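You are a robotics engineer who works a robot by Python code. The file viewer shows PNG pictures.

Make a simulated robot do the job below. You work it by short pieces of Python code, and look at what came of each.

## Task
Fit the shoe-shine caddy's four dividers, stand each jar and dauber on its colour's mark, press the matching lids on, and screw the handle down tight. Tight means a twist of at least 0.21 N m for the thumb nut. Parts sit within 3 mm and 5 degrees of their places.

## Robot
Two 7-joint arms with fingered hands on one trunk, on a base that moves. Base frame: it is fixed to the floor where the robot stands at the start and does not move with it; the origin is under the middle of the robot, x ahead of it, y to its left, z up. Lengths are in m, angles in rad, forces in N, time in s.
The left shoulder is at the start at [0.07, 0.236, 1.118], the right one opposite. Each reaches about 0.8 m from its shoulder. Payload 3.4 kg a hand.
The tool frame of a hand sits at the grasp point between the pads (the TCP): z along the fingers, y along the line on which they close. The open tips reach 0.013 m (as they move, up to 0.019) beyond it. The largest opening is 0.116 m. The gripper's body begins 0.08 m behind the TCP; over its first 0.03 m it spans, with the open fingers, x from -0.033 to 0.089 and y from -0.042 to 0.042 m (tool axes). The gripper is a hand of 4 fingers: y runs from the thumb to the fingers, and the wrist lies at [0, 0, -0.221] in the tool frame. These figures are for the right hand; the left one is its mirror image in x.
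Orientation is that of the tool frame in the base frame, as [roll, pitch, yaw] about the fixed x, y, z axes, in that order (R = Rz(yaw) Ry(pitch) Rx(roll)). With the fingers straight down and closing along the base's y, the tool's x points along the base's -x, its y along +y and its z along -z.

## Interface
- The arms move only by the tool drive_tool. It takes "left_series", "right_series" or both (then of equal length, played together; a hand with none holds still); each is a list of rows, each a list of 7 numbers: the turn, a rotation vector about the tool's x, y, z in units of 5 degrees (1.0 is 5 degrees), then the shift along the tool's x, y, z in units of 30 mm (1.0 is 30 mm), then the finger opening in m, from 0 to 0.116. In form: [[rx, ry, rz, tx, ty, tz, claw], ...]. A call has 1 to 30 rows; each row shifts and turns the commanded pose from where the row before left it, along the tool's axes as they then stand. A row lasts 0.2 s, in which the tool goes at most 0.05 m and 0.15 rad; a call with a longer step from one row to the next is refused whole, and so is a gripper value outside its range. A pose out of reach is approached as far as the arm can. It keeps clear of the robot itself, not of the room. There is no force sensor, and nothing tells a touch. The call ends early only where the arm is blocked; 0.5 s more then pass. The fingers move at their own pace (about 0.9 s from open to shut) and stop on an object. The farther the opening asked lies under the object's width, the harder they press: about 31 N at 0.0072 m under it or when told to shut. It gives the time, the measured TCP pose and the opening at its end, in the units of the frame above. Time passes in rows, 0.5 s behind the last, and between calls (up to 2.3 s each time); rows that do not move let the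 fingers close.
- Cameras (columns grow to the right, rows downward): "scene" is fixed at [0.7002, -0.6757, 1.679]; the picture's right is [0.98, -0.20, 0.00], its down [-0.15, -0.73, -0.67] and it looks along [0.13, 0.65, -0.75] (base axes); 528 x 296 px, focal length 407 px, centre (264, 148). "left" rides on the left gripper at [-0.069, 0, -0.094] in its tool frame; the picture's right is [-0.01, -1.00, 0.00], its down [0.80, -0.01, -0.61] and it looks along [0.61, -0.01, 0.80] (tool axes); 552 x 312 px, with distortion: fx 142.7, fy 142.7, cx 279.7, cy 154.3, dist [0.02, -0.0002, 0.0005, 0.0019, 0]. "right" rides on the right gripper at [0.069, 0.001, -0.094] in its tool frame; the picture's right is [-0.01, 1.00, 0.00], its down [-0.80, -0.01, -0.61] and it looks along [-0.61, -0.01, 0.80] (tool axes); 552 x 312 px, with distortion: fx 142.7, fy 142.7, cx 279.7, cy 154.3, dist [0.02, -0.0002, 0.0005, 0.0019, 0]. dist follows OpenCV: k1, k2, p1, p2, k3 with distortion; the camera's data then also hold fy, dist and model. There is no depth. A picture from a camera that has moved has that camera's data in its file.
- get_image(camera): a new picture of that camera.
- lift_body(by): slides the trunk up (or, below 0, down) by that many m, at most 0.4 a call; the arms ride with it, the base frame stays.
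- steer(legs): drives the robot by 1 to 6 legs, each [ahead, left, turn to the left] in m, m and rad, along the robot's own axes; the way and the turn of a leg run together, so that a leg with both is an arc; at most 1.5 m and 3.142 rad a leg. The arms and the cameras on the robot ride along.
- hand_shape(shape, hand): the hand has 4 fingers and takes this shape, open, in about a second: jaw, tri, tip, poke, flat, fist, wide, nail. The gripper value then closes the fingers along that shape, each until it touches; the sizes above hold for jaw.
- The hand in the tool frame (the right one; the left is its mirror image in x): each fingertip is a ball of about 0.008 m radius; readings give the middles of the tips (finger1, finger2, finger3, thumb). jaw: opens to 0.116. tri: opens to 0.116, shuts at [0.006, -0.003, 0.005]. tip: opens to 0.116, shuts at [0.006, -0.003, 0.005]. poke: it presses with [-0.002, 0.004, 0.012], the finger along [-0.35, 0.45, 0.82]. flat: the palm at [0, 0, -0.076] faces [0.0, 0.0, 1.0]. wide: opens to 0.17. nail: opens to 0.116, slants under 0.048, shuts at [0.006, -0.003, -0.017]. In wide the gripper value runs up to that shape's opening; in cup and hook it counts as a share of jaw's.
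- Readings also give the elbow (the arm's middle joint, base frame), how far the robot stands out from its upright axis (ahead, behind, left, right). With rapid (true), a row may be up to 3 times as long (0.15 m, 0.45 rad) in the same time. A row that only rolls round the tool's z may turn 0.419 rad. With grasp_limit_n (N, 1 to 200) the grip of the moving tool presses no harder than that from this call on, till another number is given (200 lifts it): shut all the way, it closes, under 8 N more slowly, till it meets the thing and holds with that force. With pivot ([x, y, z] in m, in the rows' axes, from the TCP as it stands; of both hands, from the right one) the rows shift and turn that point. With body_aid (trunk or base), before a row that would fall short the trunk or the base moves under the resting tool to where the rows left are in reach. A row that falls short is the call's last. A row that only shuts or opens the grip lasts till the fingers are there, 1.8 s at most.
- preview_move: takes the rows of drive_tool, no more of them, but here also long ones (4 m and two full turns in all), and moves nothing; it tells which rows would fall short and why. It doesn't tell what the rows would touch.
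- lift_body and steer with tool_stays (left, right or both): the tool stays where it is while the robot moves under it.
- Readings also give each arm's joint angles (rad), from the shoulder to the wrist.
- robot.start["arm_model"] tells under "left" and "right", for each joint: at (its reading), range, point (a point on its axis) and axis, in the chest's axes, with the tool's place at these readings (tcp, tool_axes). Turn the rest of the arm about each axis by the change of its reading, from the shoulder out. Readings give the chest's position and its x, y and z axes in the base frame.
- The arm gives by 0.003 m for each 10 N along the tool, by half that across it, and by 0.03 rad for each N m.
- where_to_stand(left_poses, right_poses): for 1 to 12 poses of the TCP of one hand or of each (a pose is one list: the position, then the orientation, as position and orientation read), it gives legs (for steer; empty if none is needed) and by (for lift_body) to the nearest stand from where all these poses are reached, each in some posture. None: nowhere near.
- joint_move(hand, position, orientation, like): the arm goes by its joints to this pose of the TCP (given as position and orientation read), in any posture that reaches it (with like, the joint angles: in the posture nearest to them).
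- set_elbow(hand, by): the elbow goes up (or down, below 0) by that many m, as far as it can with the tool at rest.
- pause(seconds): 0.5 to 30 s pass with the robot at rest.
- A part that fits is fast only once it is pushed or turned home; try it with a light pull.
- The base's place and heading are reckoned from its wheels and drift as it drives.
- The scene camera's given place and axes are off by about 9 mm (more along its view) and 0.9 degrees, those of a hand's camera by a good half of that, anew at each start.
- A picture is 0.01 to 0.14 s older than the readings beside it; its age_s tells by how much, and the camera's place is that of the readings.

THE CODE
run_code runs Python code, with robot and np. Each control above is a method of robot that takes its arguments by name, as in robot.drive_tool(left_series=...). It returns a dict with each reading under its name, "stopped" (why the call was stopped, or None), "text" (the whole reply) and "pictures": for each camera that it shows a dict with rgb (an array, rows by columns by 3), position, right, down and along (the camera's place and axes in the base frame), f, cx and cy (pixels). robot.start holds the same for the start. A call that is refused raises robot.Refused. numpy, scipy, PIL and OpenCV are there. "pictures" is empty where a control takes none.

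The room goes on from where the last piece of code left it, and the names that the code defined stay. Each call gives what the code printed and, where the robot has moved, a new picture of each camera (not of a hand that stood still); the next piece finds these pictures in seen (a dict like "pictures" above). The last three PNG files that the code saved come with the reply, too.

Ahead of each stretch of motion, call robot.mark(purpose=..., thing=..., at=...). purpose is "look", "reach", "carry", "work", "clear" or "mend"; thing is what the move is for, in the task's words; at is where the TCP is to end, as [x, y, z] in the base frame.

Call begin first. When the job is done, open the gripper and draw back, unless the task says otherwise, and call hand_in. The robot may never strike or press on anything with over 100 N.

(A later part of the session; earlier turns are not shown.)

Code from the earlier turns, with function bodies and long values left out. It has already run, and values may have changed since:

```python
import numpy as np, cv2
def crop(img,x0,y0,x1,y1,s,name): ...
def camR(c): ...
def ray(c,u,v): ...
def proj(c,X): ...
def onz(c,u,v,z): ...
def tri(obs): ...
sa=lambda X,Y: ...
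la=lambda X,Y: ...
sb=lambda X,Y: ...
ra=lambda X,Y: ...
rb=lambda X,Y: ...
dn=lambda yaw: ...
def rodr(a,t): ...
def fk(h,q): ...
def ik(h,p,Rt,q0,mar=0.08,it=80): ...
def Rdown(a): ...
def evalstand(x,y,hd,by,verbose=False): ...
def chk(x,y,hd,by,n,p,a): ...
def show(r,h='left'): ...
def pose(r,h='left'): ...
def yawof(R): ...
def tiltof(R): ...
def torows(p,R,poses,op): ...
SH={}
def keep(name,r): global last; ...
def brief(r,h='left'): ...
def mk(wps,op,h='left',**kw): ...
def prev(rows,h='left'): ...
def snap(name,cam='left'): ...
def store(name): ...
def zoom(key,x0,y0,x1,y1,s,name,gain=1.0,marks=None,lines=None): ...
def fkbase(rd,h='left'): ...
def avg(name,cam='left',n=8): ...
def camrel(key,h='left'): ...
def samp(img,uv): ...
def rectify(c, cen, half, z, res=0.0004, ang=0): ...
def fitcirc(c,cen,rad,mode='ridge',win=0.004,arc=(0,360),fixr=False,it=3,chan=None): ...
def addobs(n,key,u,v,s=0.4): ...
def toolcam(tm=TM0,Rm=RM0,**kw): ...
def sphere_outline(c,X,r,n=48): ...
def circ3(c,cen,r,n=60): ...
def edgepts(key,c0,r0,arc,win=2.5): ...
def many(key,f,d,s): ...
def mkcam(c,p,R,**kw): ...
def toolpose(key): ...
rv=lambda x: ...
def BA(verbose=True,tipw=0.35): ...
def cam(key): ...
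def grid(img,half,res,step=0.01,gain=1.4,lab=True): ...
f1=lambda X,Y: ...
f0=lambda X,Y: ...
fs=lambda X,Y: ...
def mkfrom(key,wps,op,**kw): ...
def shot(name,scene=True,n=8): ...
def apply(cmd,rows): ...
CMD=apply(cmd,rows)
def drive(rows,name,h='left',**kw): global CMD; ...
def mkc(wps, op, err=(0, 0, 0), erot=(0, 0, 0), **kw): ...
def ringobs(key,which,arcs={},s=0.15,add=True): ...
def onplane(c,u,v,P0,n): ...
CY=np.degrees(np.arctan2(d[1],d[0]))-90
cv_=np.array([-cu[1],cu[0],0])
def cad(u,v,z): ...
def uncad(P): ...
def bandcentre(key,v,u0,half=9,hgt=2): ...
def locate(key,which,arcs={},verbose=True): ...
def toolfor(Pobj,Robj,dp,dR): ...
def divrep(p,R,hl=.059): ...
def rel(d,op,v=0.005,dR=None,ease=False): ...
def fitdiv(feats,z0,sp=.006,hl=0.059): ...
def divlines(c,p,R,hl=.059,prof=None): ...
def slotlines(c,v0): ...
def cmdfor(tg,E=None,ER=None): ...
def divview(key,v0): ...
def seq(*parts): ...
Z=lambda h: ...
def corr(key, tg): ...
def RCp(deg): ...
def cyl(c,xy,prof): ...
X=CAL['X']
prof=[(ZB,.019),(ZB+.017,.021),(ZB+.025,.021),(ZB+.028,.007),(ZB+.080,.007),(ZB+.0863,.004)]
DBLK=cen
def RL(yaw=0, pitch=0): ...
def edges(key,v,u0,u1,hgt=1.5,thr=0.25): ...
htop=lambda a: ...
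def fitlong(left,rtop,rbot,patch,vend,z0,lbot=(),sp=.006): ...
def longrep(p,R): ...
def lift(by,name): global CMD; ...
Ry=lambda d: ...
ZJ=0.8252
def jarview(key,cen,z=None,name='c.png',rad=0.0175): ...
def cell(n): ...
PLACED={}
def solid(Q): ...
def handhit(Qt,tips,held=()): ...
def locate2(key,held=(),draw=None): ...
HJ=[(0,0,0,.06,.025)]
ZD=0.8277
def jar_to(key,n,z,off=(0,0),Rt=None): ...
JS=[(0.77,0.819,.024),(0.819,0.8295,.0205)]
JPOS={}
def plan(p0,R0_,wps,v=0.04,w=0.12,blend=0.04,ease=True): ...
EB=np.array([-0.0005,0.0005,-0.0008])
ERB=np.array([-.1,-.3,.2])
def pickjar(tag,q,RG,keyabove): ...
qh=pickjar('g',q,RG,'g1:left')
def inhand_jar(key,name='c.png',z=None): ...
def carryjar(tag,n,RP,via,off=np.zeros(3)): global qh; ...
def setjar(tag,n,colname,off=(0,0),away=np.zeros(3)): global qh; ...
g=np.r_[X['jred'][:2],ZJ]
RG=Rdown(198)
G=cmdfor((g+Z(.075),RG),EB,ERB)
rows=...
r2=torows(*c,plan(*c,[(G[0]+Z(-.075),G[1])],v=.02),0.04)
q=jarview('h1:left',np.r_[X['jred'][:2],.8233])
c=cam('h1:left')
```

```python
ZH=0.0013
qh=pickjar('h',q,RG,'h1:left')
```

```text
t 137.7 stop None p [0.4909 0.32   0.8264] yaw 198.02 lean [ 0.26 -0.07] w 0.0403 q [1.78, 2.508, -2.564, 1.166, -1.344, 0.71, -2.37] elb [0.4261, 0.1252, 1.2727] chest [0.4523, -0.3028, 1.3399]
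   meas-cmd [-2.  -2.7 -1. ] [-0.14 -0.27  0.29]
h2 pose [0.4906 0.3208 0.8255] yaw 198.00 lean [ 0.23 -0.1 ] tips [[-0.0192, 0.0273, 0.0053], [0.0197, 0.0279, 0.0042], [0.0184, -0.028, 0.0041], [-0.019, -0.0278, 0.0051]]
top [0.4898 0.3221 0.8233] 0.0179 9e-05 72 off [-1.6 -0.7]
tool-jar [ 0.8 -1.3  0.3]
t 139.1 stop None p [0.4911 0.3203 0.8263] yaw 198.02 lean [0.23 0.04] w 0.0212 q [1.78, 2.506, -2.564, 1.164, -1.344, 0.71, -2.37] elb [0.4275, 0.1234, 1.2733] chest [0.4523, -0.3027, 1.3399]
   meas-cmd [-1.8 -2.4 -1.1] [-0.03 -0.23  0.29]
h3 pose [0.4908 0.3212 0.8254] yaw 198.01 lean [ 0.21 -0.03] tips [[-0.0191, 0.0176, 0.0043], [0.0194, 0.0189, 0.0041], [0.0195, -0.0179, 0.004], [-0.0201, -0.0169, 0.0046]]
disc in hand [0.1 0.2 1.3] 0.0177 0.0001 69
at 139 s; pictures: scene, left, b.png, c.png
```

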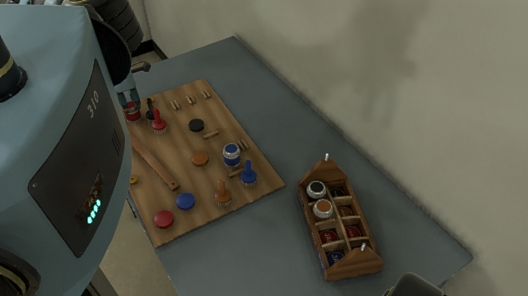

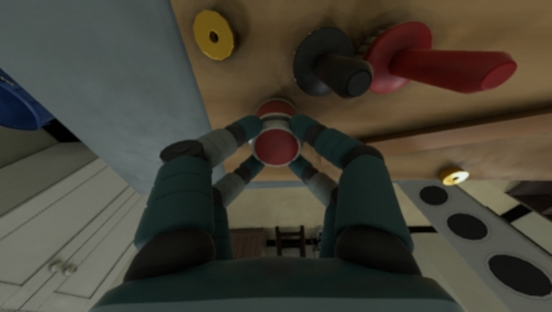

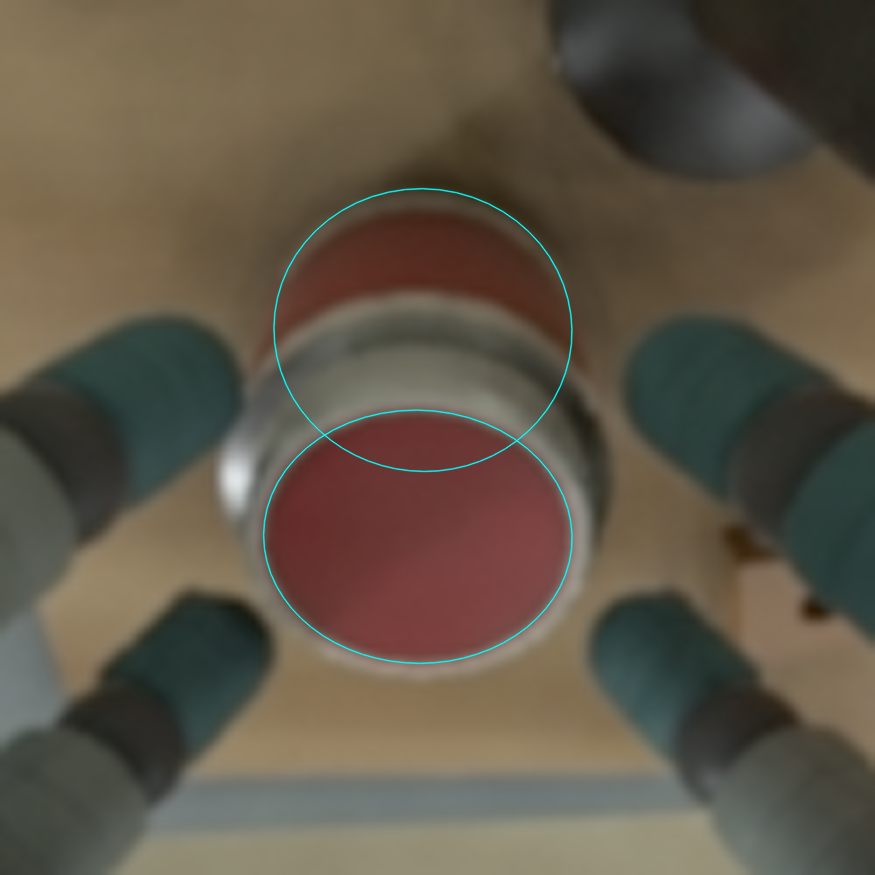

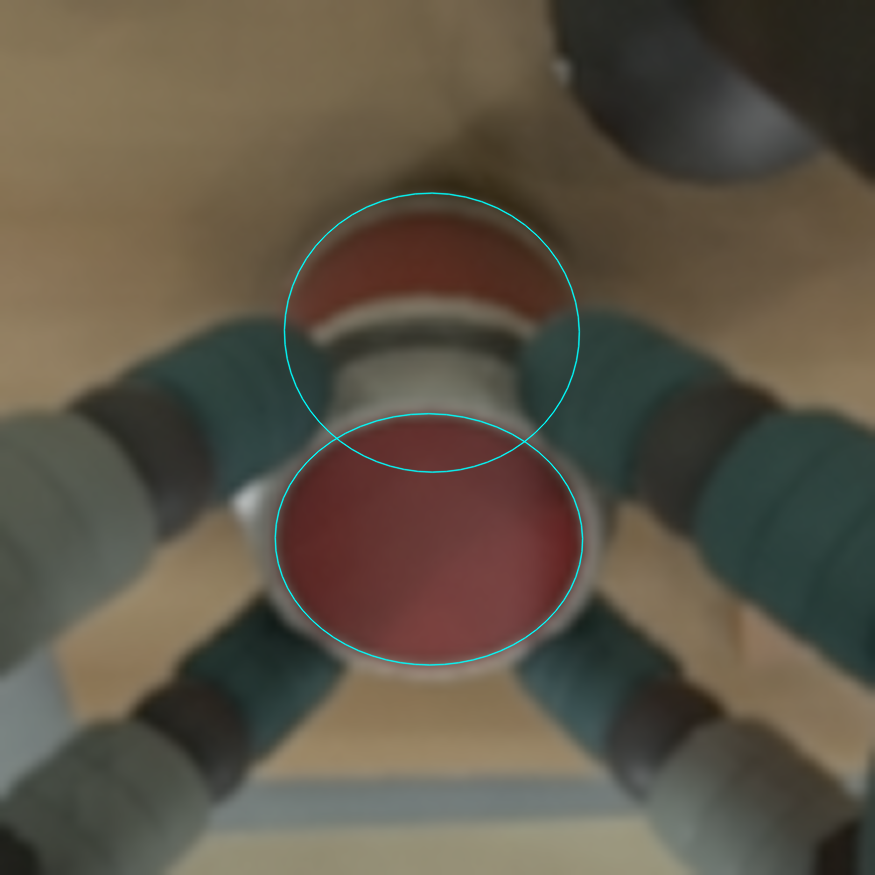

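```python
shot('h3b',True,4)
zoom('h3b:scene',0,0,528,296,3,'a.png',1.2)
zoom('h3b:left',0,0,552,312,3,'b.png',1.3)
for ex in [('jred',Rdown(CY+270))]:
    pass
print(CY)
```

```text
h3b pose [0.4908 0.3212 0.8254] yaw 198.01 lean [ 0.21 -0.03] tips [[-0.0191, 0.0176, 0.0043], [0.0194, 0.0189, 0.0041], [0.0195, -0.0179, 0.004], [-0.0201, -0.0169, 0.0046]]
-0.24528702603733166
at 139 s; pictures: a.png, b.png
```

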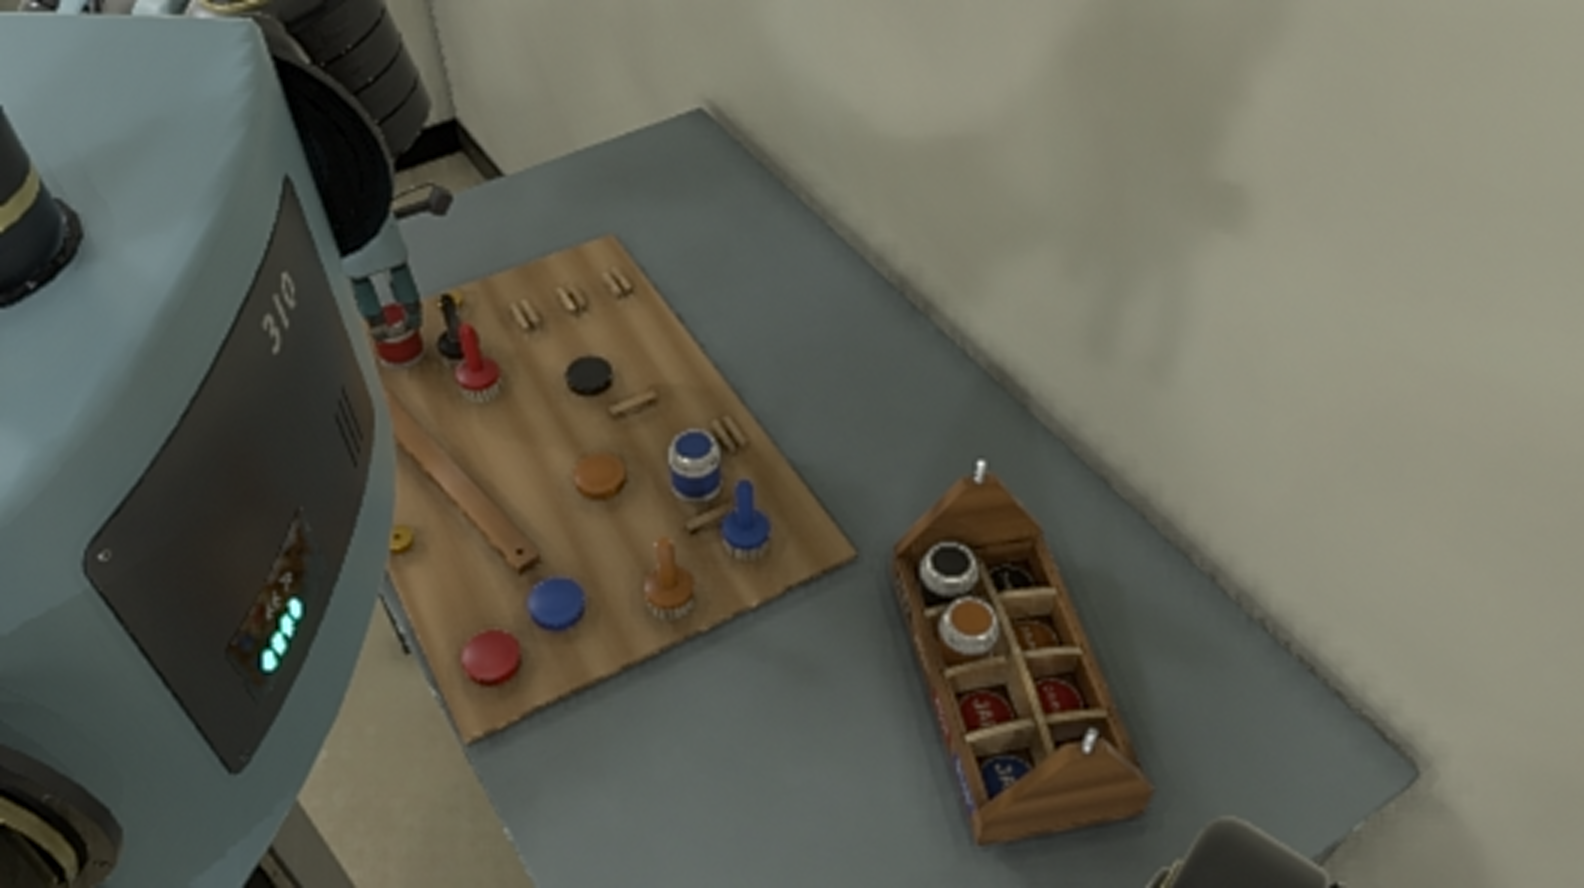

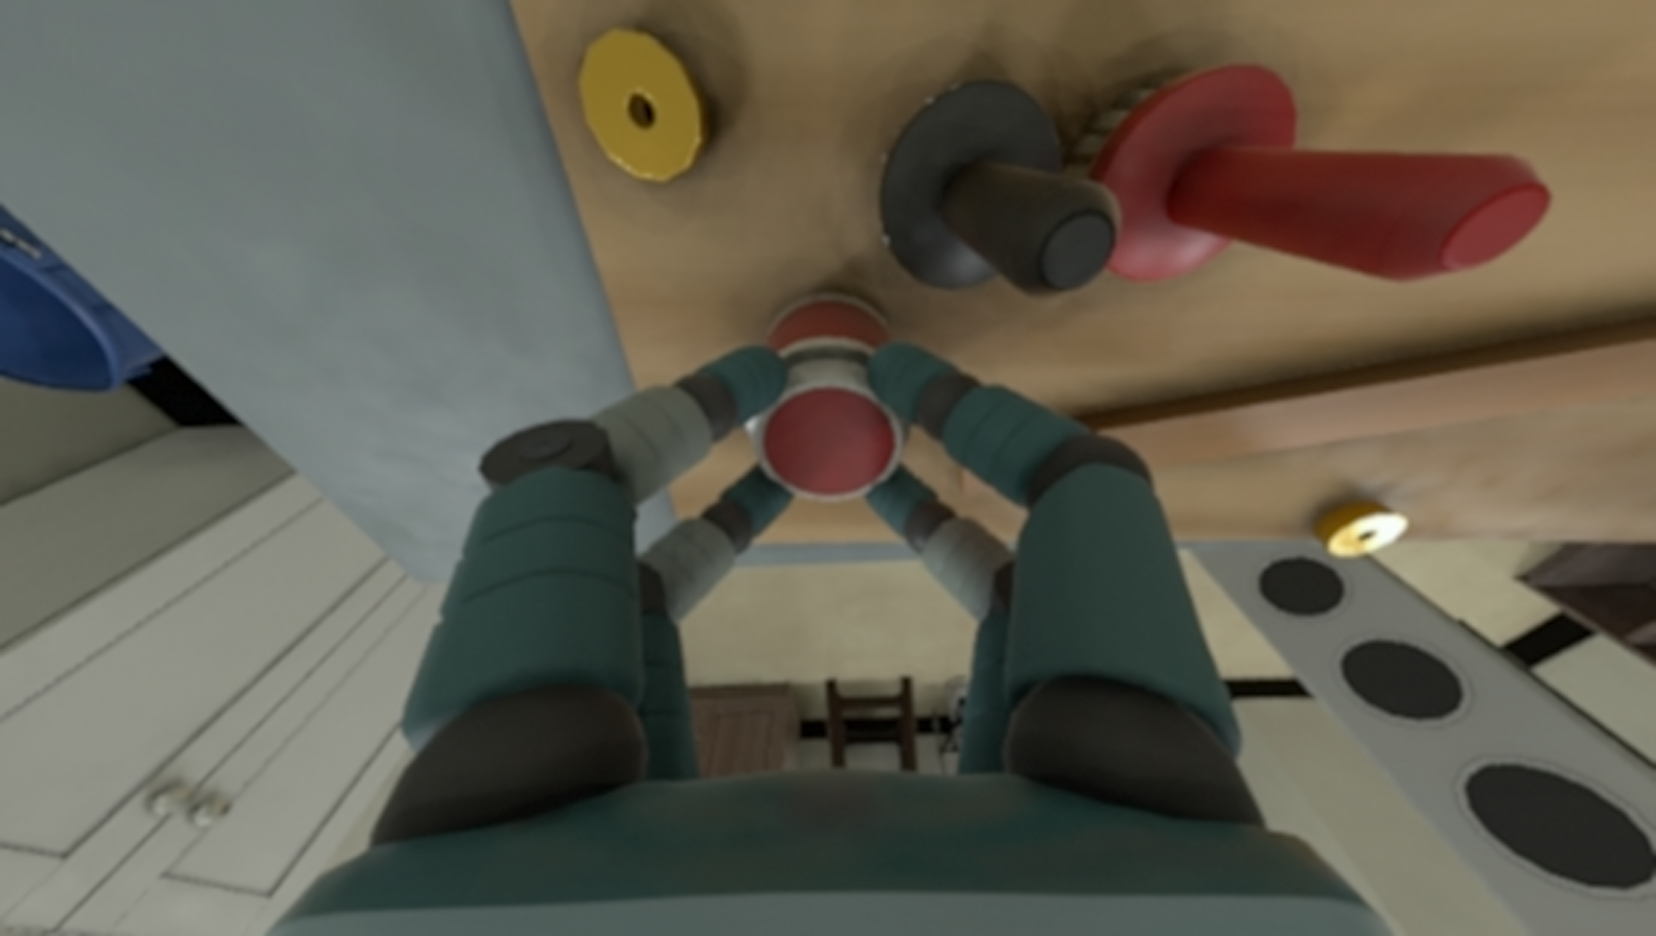

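```python
robot.mark(purpose='carry',thing='red jar',at=(cell('jred')+Z(.8265)).tolist())
carryjar('h','jred',Rdown(CY+270),[(np.array([0.62,0.25,0.96]),Rdown(215)),(np.array([0.80,0.02,0.955]),Rdown(245))])
```

```text
26
preview: every row is in reach
left fingertips at the last pose, as now bent (base frame): [[0.945, -0.2, 0.873], [0.944, -0.238, 0.873], [0.981, -0.238, 0.873], [0.98, -0.199, 0.873]]
t 145.6 stop None p [ 0.9625 -0.2184  0.8781] yaw 269.59 lean [ 0.15 -0.06] w 0.0205 q [0.632, 0.623, -0.979, 1.478, -2.281, 1.443, 0.909] elb [0.7594, 0.0063, 1.1555] chest [0.4552, -0.3045, 1.3374]
   meas-cmd [-0.8  0.1  2.3] [-0.06 -0.4   0.03]
h4 pose [ 0.9624 -0.2177  0.8783] yaw 269.53 lean [ 0.1  -0.05] tips [[-0.0188, 0.0166, 0.0036], [0.0197, 0.0176, 0.0047], [0.0189, -0.017, 0.0033], [-0.0203, -0.0151, 0.0033]]
locate [ 0.02 -0.36  0.54] [-0.   -0.02  0.04] pts 98 med 0.12
disc in hand [-0.6  0.3  1.3] 0.0175 0.00014 70
[-0.9024  0.421   3.0166] jar-mark [ -2.2  -0.1 877.5]
at 146 s; pictures: scene, left, a.png, c.png
```

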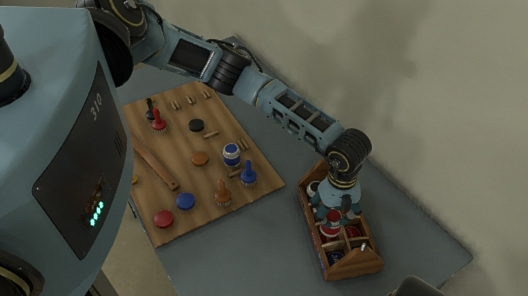

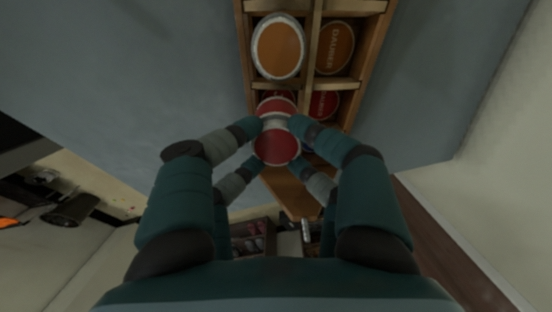

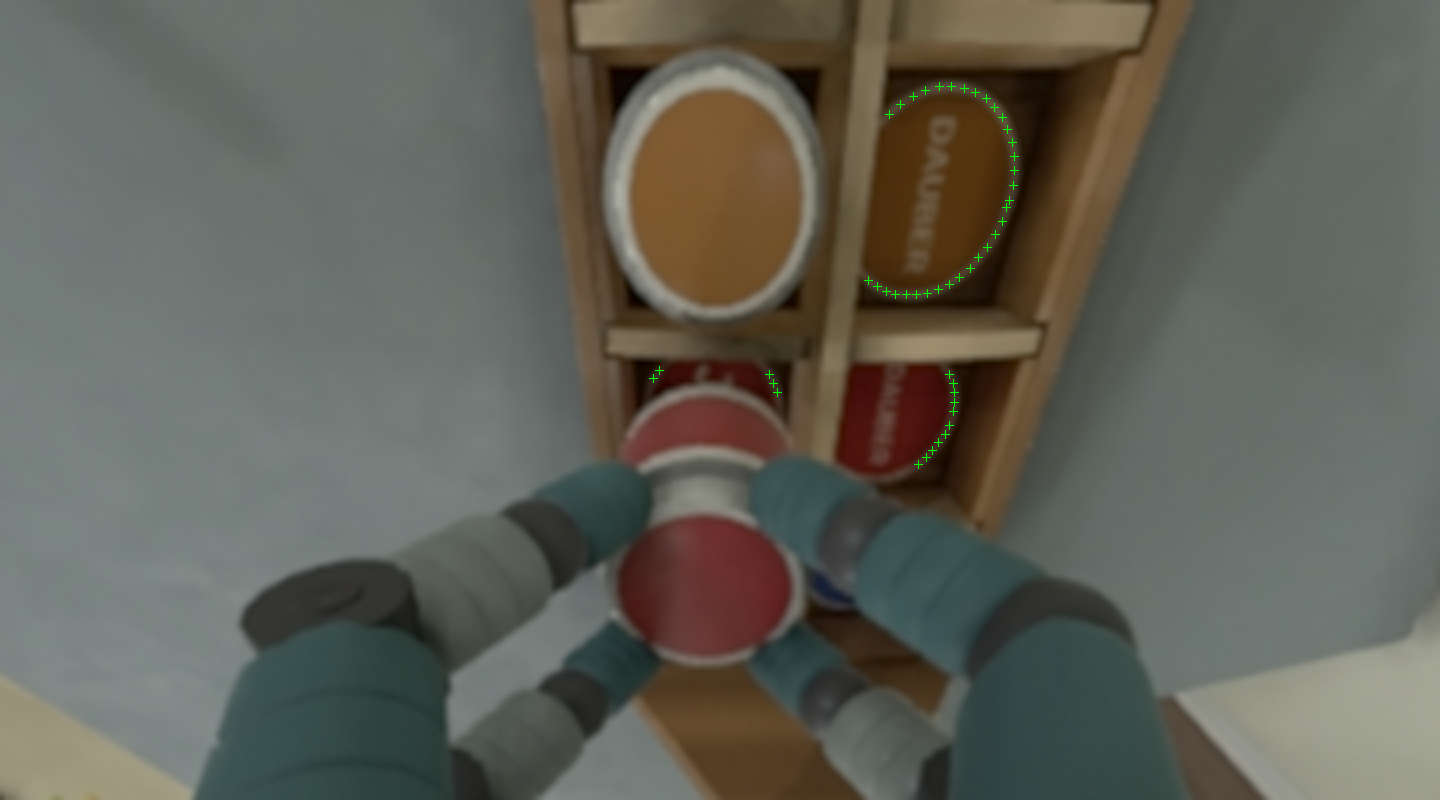

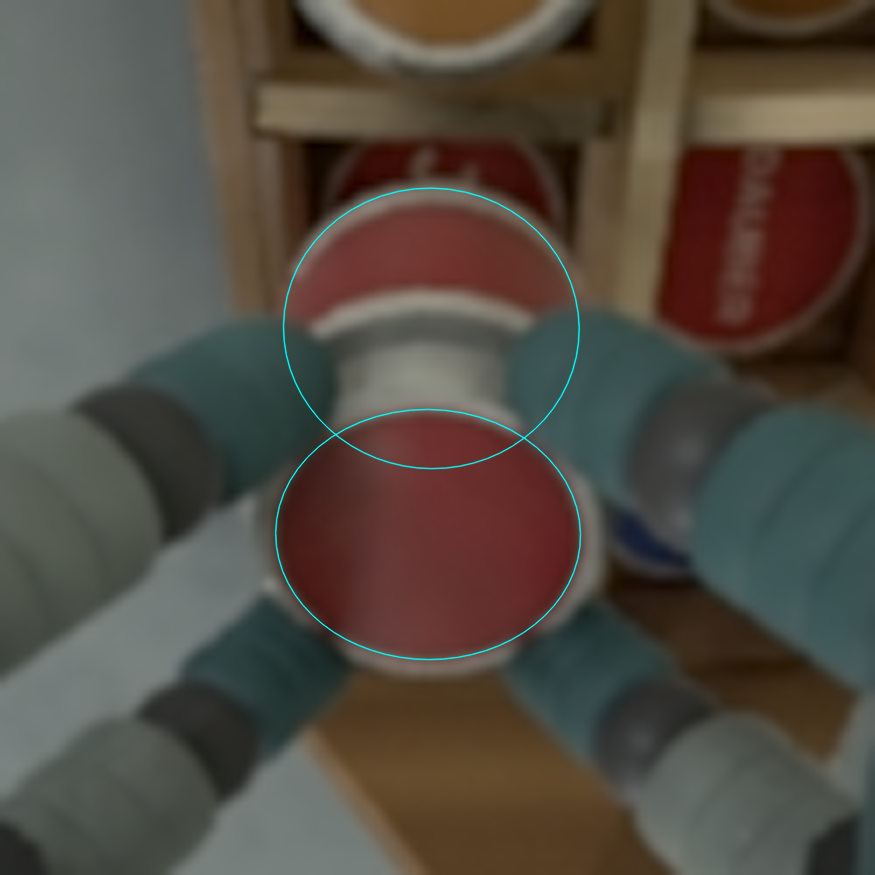

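```python
setjar('h','jred','red'); print(JPOS)
```

```text
t 147.2 stop None p [ 0.9657 -0.2173  0.8329] yaw 269.53 lean [ 0.15 -0.06] w 0.0205 q [0.616, 0.548, -1.014, 1.3, -2.314, 1.325, 0.85] elb [0.7547, -0.0128, 1.1472] chest [0.4553, -0.3047, 1.3374]
   meas-cmd [0.6 1.1 2.9] [-0.06 -0.4  -0.02]
h5 pose [ 0.966  -0.2175  0.8323] yaw 269.53 lean [ 0.11 -0.13] tips [[-0.0188, 0.0166, 0.0036], [0.0197, 0.0176, 0.0047], [0.0189, -0.017, 0.0033], [-0.0203, -0.0151, 0.0033]]
locate [-0.08 -0.6  -0.19] [-0.01  0.    0.03] pts 73 med 0.08
disc in hand [-0.6  0.3  1.3] 0.0175 0.00018 66
[0.8643 0.3248 2.1014] jar-mark [  1.4  -0.1 830.8]
t 147.8 stop None p [ 0.9646 -0.2189  0.8279] yaw 269.53 lean [ 0.15 -0.06] w 0.0207 q [0.613, 0.546, -1.016, 1.293, -2.316, 1.316, 0.85] elb [0.756, -0.0116, 1.1487] chest [0.455, -0.3047, 1.3375]
   meas-cmd [ 0.9 -0.6  2. ] [-0.06 -0.4  -0.02]
h6 pose [ 0.9652 -0.2183  0.8283] yaw 269.54 lean [ 0.14 -0.14] tips [[-0.0188, 0.0166, 0.0036], [0.0197, 0.0176, 0.0047], [0.0189, -0.017, 0.0033], [-0.0192, -0.0156, 0.0032]]
locate [0.07 0.07 0.46] [ 0.01 -0.01  0.02] pts 72 med 0.07
[1.5572 0.0454 2.8922] jar-mark [  0.7  -0.3 827.5]
t 149.8 stop None p [ 0.9625 -0.2195  0.8766] yaw 269.53 lean [ 0.21 -0.06] w 0.0365 q [0.637, 0.62, -0.988, 1.468, -2.281, 1.435, 0.909] elb [0.7578, 0.0077, 1.1582] chest [0.455, -0.3046, 1.3374]
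   meas-cmd [-1.2 -1.2  0.7] [-0.06 -0.46 -0.02]
h7 pose [ 0.9626 -0.2189  0.8771] yaw 269.52 lean [ 0.25 -0.13] tips [[-0.0195, 0.0268, 0.0034], [0.0196, 0.0256, 0.0039], [0.0195, -0.0261, 0.0051], [-0.0193, -0.025, 0.0052]]
locate [0.38 0.05 0.11] [ 0.   -0.01  0.04] pts 138 med 0.12
top [ 0.9646 -0.2175  0.8277] 0.0175 0.00011 71 off [ 0.3 -0.1]
{'blk': array([ 0.9645, -0.0986,  0.8277]), 'br': array([ 0.9646, -0.1572,  0.8277]), 'red': array([ 0.9646, -0.2175,  0.8277])}
at 150 s; pictures: scene, left, b.png, c.png
```

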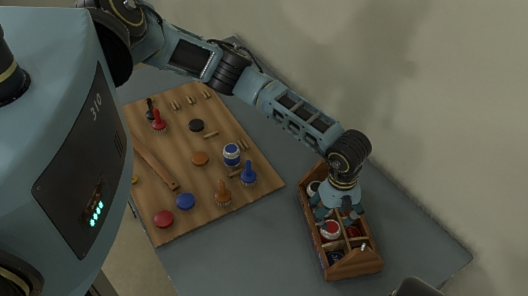

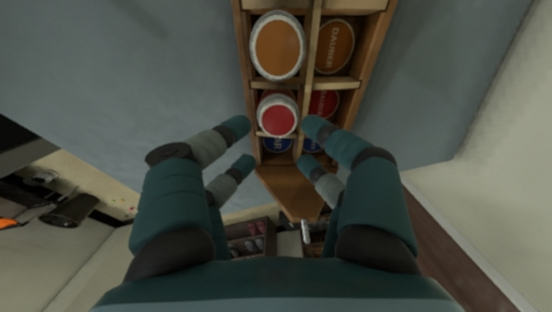

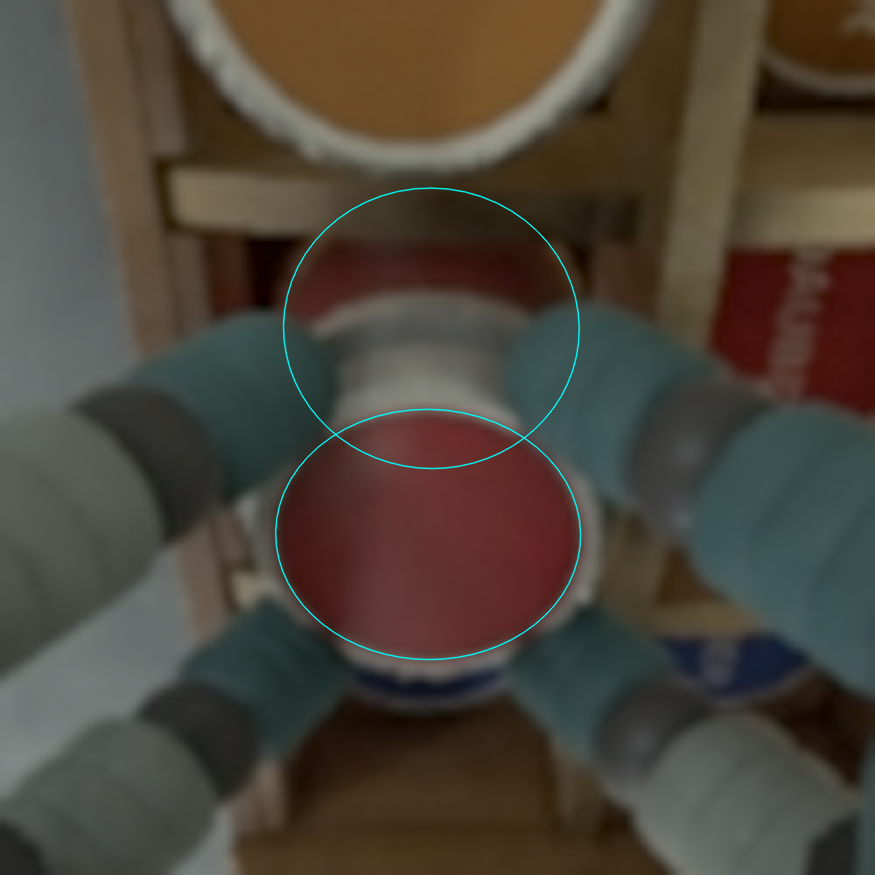

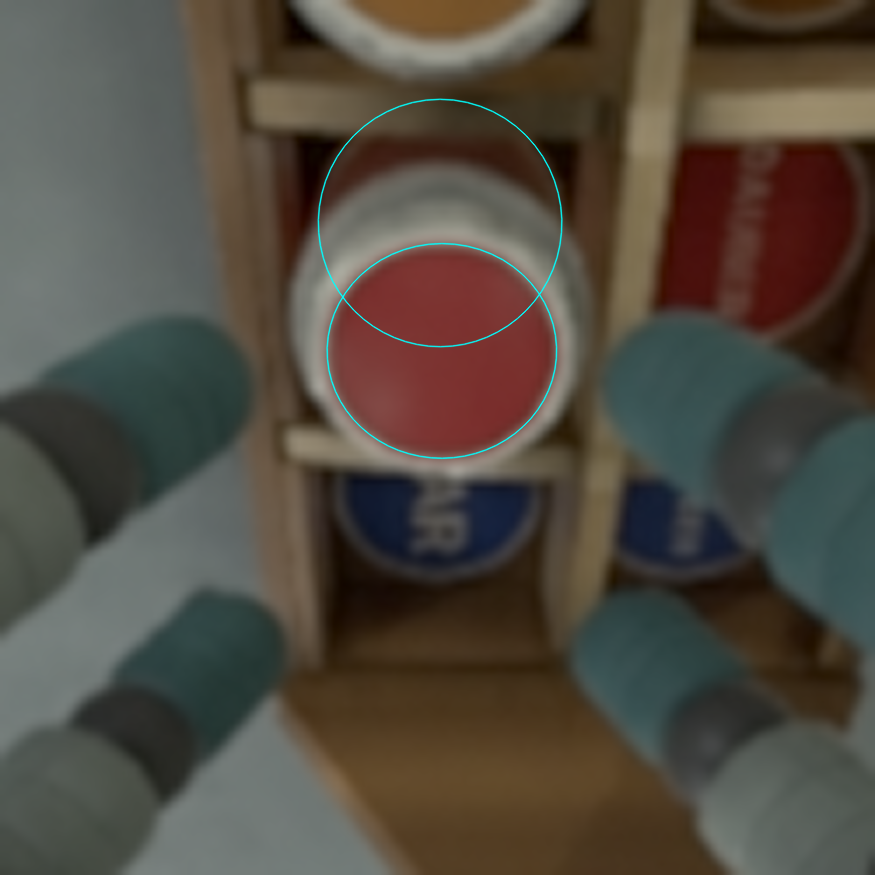

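```python
RG=Rdown(266)@Ry(2); xy=X['jblu'][:2]; g=np.r_[xy,ZJ]; G=cmdfor((g+Z(.052),RG),EB,ERB)
rows=seq(([(CMD[0]+Z(.07),CMD[1]),(G[0]+Z(.06),G[1]),G],0.046,dict(v=.044,w=.13,blend=.05))); print(len(rows)); r=prev(rows)
if 'every row' in r['text']:
    robot.mark(purpose='reach',thing='blue jar',at=g.tolist())
    r=drive(rows,'i1'); shot('i1'); q=jarview('i1:left',np.r_[xy,.8233])
```

```text
14
preview: every row is in reach
left fingertips at the last pose, as now bent (base frame): [[0.744, 0.1, 0.873], [0.742, 0.062, 0.875], [0.794, 0.058, 0.874], [0.796, 0.096, 0.872]]
t 153.6 stop None p [0.7698 0.0786 0.8777] yaw 266.15 lean [-0.23 -1.99] w 0.0459 q [0.044, 1.778, -1.134, 2.03, -1.934, 0.497, 0.7] elb [0.6539, 0.1711, 1.369] chest [0.4552, -0.3032, 1.3375]
   meas-cmd [-0.7 -1.6 -0.3] [-0.1  -0.21  0.35]
i1 pose [0.7703 0.0786 0.8773] yaw 266.13 lean [-0.27 -1.99] tips [[-0.0192, 0.0307, 0.0033], [0.0191, 0.031, 0.0033], [0.0193, -0.0312, 0.0056], [-0.0192, -0.0314, 0.0052]]
top [0.7692 0.0798 0.8233] 0.0176 0.00013 72 off [-0.8 -0.9]
at 154 s; pictures: scene, left, c.png
```

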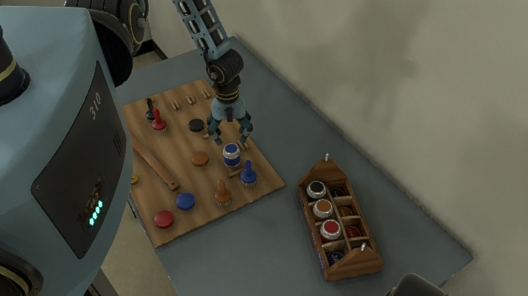

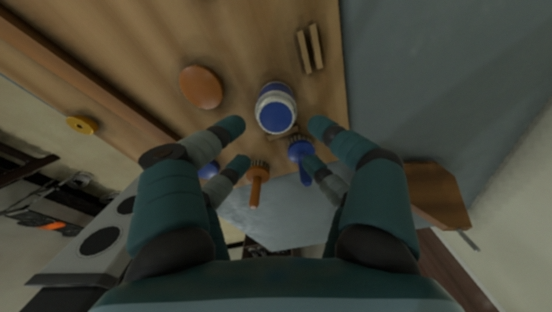

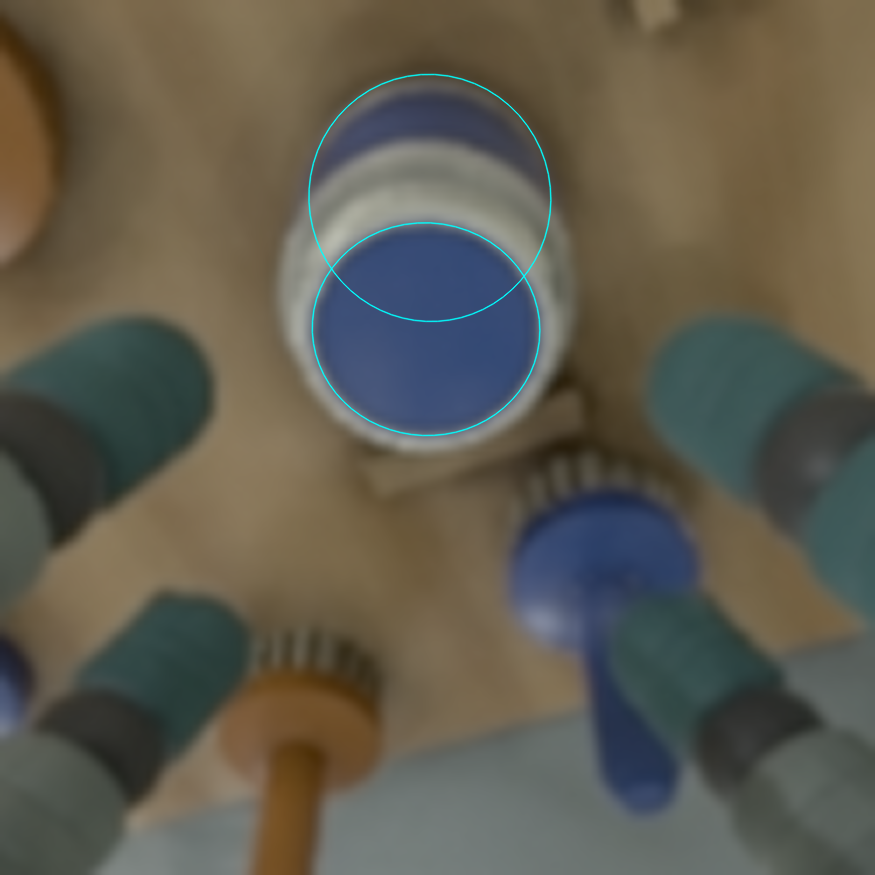

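```python
qh=pickjar('i',q,RG,'i1:left')
```

```text
t 155.2 stop None p [0.7679 0.0815 0.8272] yaw 266.15 lean [-0.34 -1.99] w 0.0397 q [0.021, 1.602, -1.147, 1.866, -2.014, 0.49, 0.702] elb [0.6568, 0.1687, 1.3209] chest [0.4552, -0.3032, 1.3375]
   meas-cmd [-1.4  0.1  1.3] [-0.08  0.04  0.47]
i2 pose [0.7684 0.082  0.8278] yaw 266.12 lean [-0.33 -2.01] tips [[-0.0192, 0.0284, 0.006], [0.0194, 0.0281, 0.0047], [0.0194, -0.0274, 0.0047], [-0.0183, -0.0283, 0.0053]]
top [0.7693 0.0795 0.8233] 0.018 0.00011 72 off [ 0.1 -0.3]
tool-jar [-0.9  2.5  2.6]
t 156.4 stop None p [0.7711 0.079  0.8236] yaw 265.52 lean [ 0.04 -2.07] w 0.0297 q [0.021, 1.588, -1.145, 1.859, -2.032, 0.487, 0.705] elb [0.6555, 0.1693, 1.3155] chest [0.4553, -0.3035, 1.3375]
   meas-cmd [0.9 0.  0.3] [-0.19 -0.17 -0.03]
i3 pose [0.7711 0.0789 0.8234] yaw 265.60 lean [ 0.13 -2.13] tips [[-0.0192, 0.0242, 0.0051], [0.019, 0.022, 0.0039], [0.0181, -0.0183, 0.005], [-0.0184, -0.0246, 0.005]]
disc in hand [0.1 1.5 1.3] 0.0177 0.00016 71
at 157 s; pictures: scene, left, b.png, c.png
```

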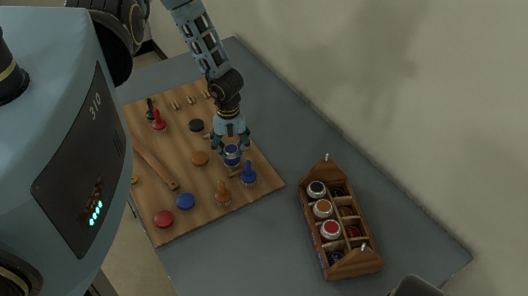

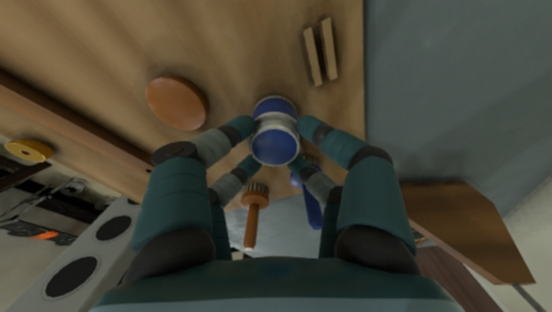

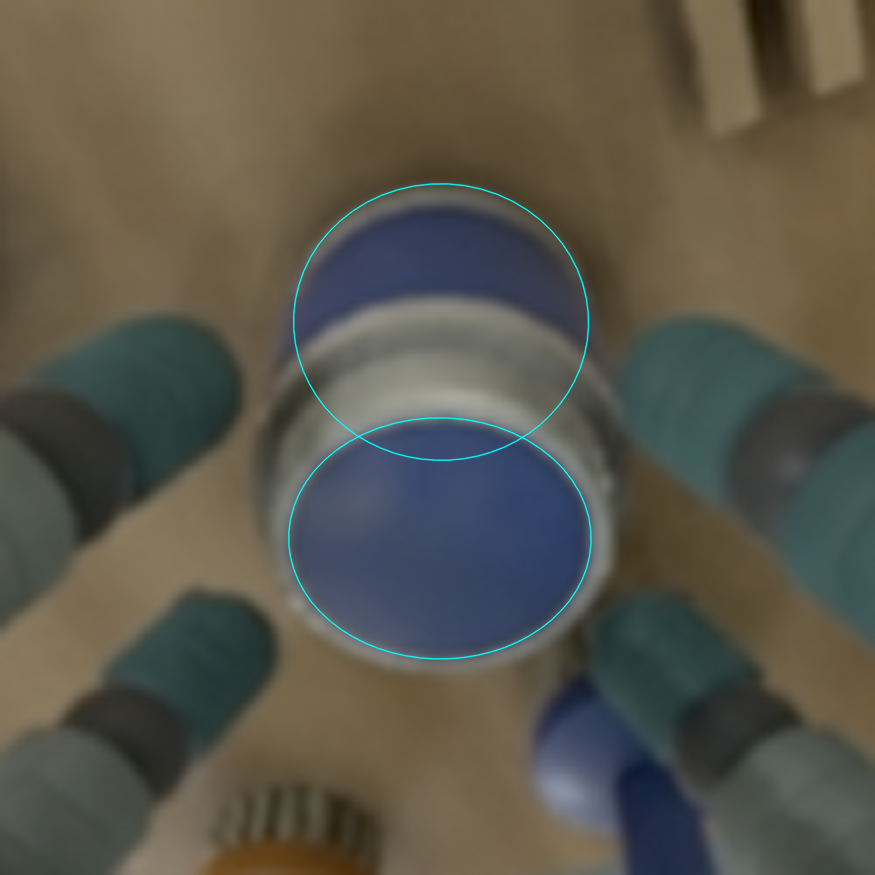

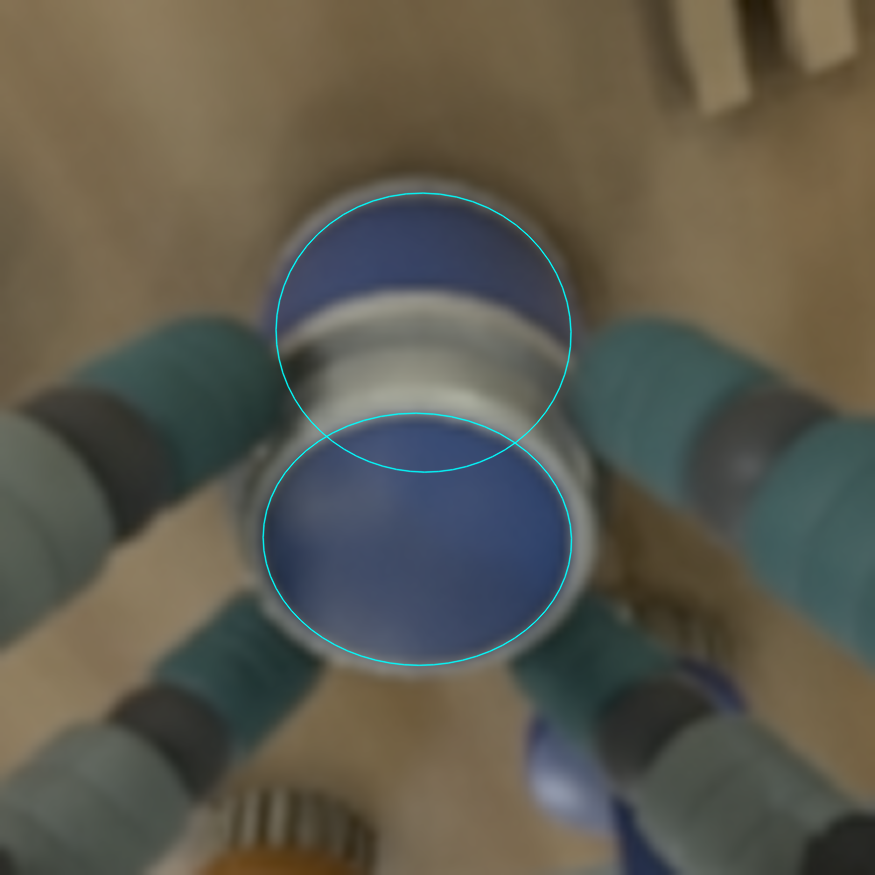

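```python
r=robot.get_image(camera='left'); print(r.keys()); print(r['text'][:1500])
shot('i3b',False,6); qh=inhand_jar('i3b:left',z=0.8234-0.8233)
print([ (k,SH[k]['read']['left_fingertips'],SH[k]['read'].get('left_opening')) for k in SH if k.endswith('3:left')])
```

```text
dict_keys(['stopped', 'text', 'taken', 'pictures'])
taken
i3b pose [0.7711 0.0789 0.8234] yaw 265.60 lean [ 0.13 -2.13] tips [[-0.0192, 0.0242, 0.0051], [0.019, 0.022, 0.0039], [0.0181, -0.0183, 0.005], [-0.0184, -0.0246, 0.005]]
disc in hand [-0.7  1.4  0.1] 0.0175 0.00017 71
[('a3:left', [[-0.0199, 0.0657, 0.0047], [0.0196, 0.0665, 0.0054], [0.0186, -0.0665, 0.0047], [-0.019, -0.0661, 0.0047]], None), ('b3:left', [[-0.0188, 0.0085, 0.0053], [0.0188, 0.0074, 0.0039], [0.0189, -0.0068, 0.003], [-0.0194, -0.0067, 0.003]], None), ('b13:left', [[-0.0191, 0.0174, 0.0044], [0.0188, 0.0188, 0.0055], [0.0197, -0.0174, 0.0053], [-0.0187, -0.0178, 0.0054]], None), ('c3:left', [[-0.0194, 0.0077, 0.0036], [0.0183, 0.0069, 0.0039], [0.0196, -0.0082, 0.003], [-0.0182, -0.0065, 0.0024]], None), ('d3:left', [[-0.0189, 0.0085, 0.0042], [0.0184, 0.0085, 0.0038], [0.0192, -0.0065, 0.0047], [-0.0198, -0.0053, 0.0031]], None), ('e3:left', [[-0.0189, 0.0093, 0.0038], [0.019, 0.01, 0.0042], [0.0184, -0.0065, 0.0047], [-0.018, -0.0065, 0.0038]], None), ('f3:left', [[-0.0193, 0.018, 0.0033], [0.0182, 0.0195, 0.0036], [0.0185, -0.0183, 0.004], [-0.0189, -0.0182, 0.0036]], None), ('g3:left', [[-0.0188, 0.0188, 0.0042], [0.0184, 0.0175, 0.0041], [0.0189, -0.0169, 0.004], [-0.0188, -0.0167, 0.0045]], None), ('h3:left', [[-0.0191, 0.0176, 0.0043], [0.0194, 0.0189, 0.0041], [0.0195, -0.0179, 0.004], [-0.0201, -0.0169, 0.0046]], None), ('i3:left', [[-0.0192, 0.0242, 0.0051], [0.019, 0.022, 0.0039], [0.0181, -0.0183, 0.005], [-0.0184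, -0.0246, 0.005]], None)]
at 157 s; pictures: c.png
```

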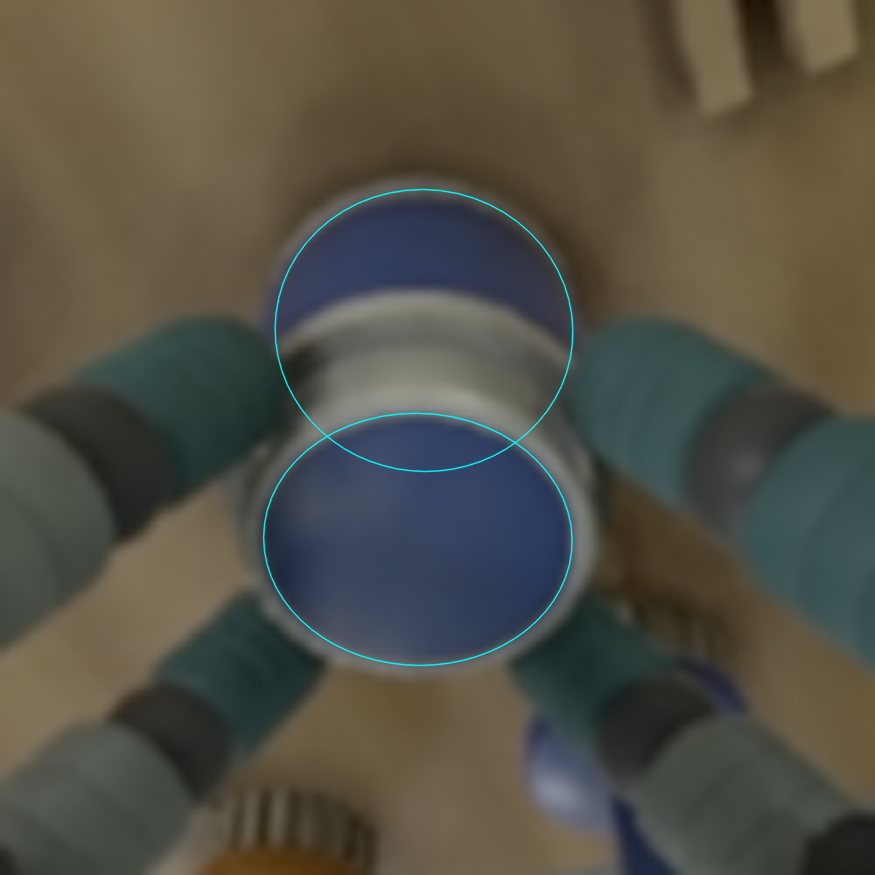

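```python
robot.mark(purpose='mend',thing='blue jar',at=[0.7693,0.0795,0.8256])
r=drive(seq(('grip',0.036),([(CMD[0]+np.array([-0.0010,0.0002,0.0024]),CMD[1])],0.036),([(CMD[0]+np.array([-0.0010,0.0002,0.0025]),CMD[1])],0.036),('grip',0.0)),'i3',grasp_limit_n=15); shot('i3',False,6); qh=inhand_jar('i3:left')
```

```text
t 159.2 stop None p [0.7693 0.0777 0.8255] yaw 265.46 lean [ 0.17 -1.97] w 0.0214 q [0.021, 1.595, -1.147, 1.871, -2.039, 0.489, 0.717] elb [0.6573, 0.1703, 1.3187] chest [0.4553, -0.3032, 1.3375]
   meas-cmd [ 0.1 -1.5 -0.3] [-0.09 -0.29 -0.08]
i3 pose [0.7699 0.0781 0.8261] yaw 265.53 lean [ 0.16 -2.05] tips [[-0.0187, 0.0203, 0.0036], [0.0199, 0.0166, 0.0042], [0.0187, -0.0153, 0.0037], [-0.0195, -0.0186, 0.004]]
disc in hand [-2.7  0.9  1.3] 0.0173 0.00016 70
at 159 s; pictures: scene, left, c.png
```

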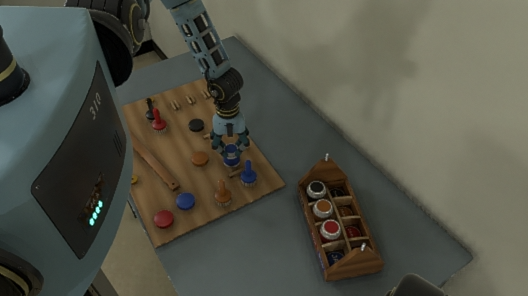

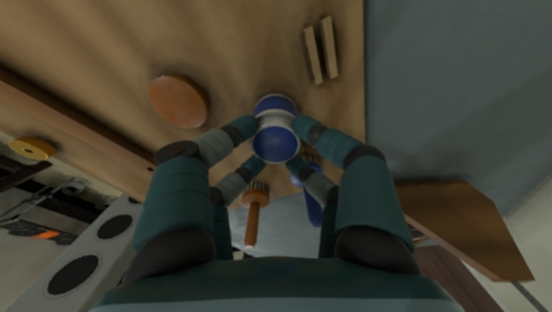

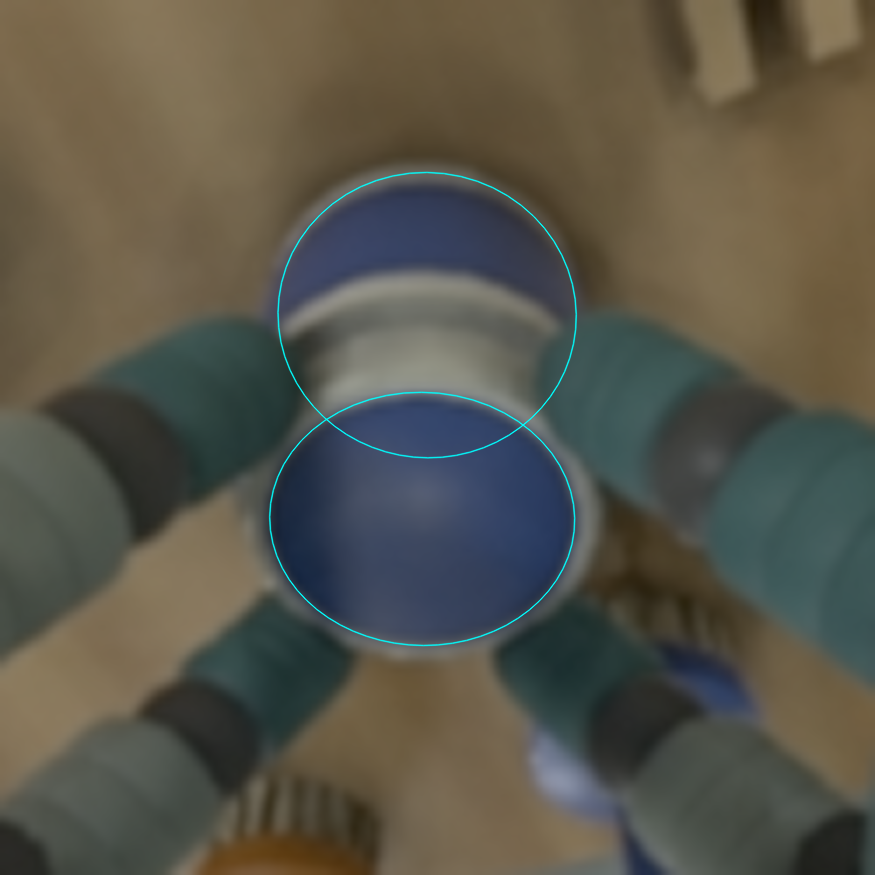

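```python
ZH=0.0026; qh=inhand_jar('i3:left')
robot.mark(purpose='carry',thing='blue jar',at=(cell('jblu')+Z(.829)).tolist())
carryjar('i','jblu',Rdown(CY+270)@Ry(2.3),[],off=0.005*cv_)
```

```text
disc in hand [-1.9  1.   2.6] 0.0175 0.00017 69
19
preview: every row is in reach
left fingertips at the last pose, as now bent (base frame): [[0.942, -0.255, 0.872], [0.946, -0.293, 0.874], [0.978, -0.293, 0.874], [0.982, -0.255, 0.872]]
t 164.3 stop None p [ 0.9633 -0.2742  0.8771] yaw 269.93 lean [ 0.32 -2.29] w 0.0221 q [0.67, 0.476, -0.99, 1.382, -2.32, 1.442, 0.944] elb [0.7665, -0.033, 1.147] chest [0.4563, -0.3051, 1.3363]
   meas-cmd [ 0.2 -1.1  1.3] [ 0.01 -0.57  0.39]
i4 pose [ 0.9636 -0.274   0.8775] yaw 269.93 lean [ 0.28 -2.34] tips [[-0.0187, 0.0203, 0.0036], [0.0192, 0.0154, 0.0028], [0.0186, -0.012, 0.0025], [-0.0191, -0.0178, 0.0042]]
locate [ 0.92 -0.16  0.23] [-0.   -0.01  0.06] pts 93 med 0.1
disc in hand [-2.3  1.   2.6] 0.0177 0.00018 57
[ 1.4148 -1.028   1.9609] jar-mark [ -0.6   5.1 875.1]
at 164 s; pictures: scene, left, a.png, c.png
```

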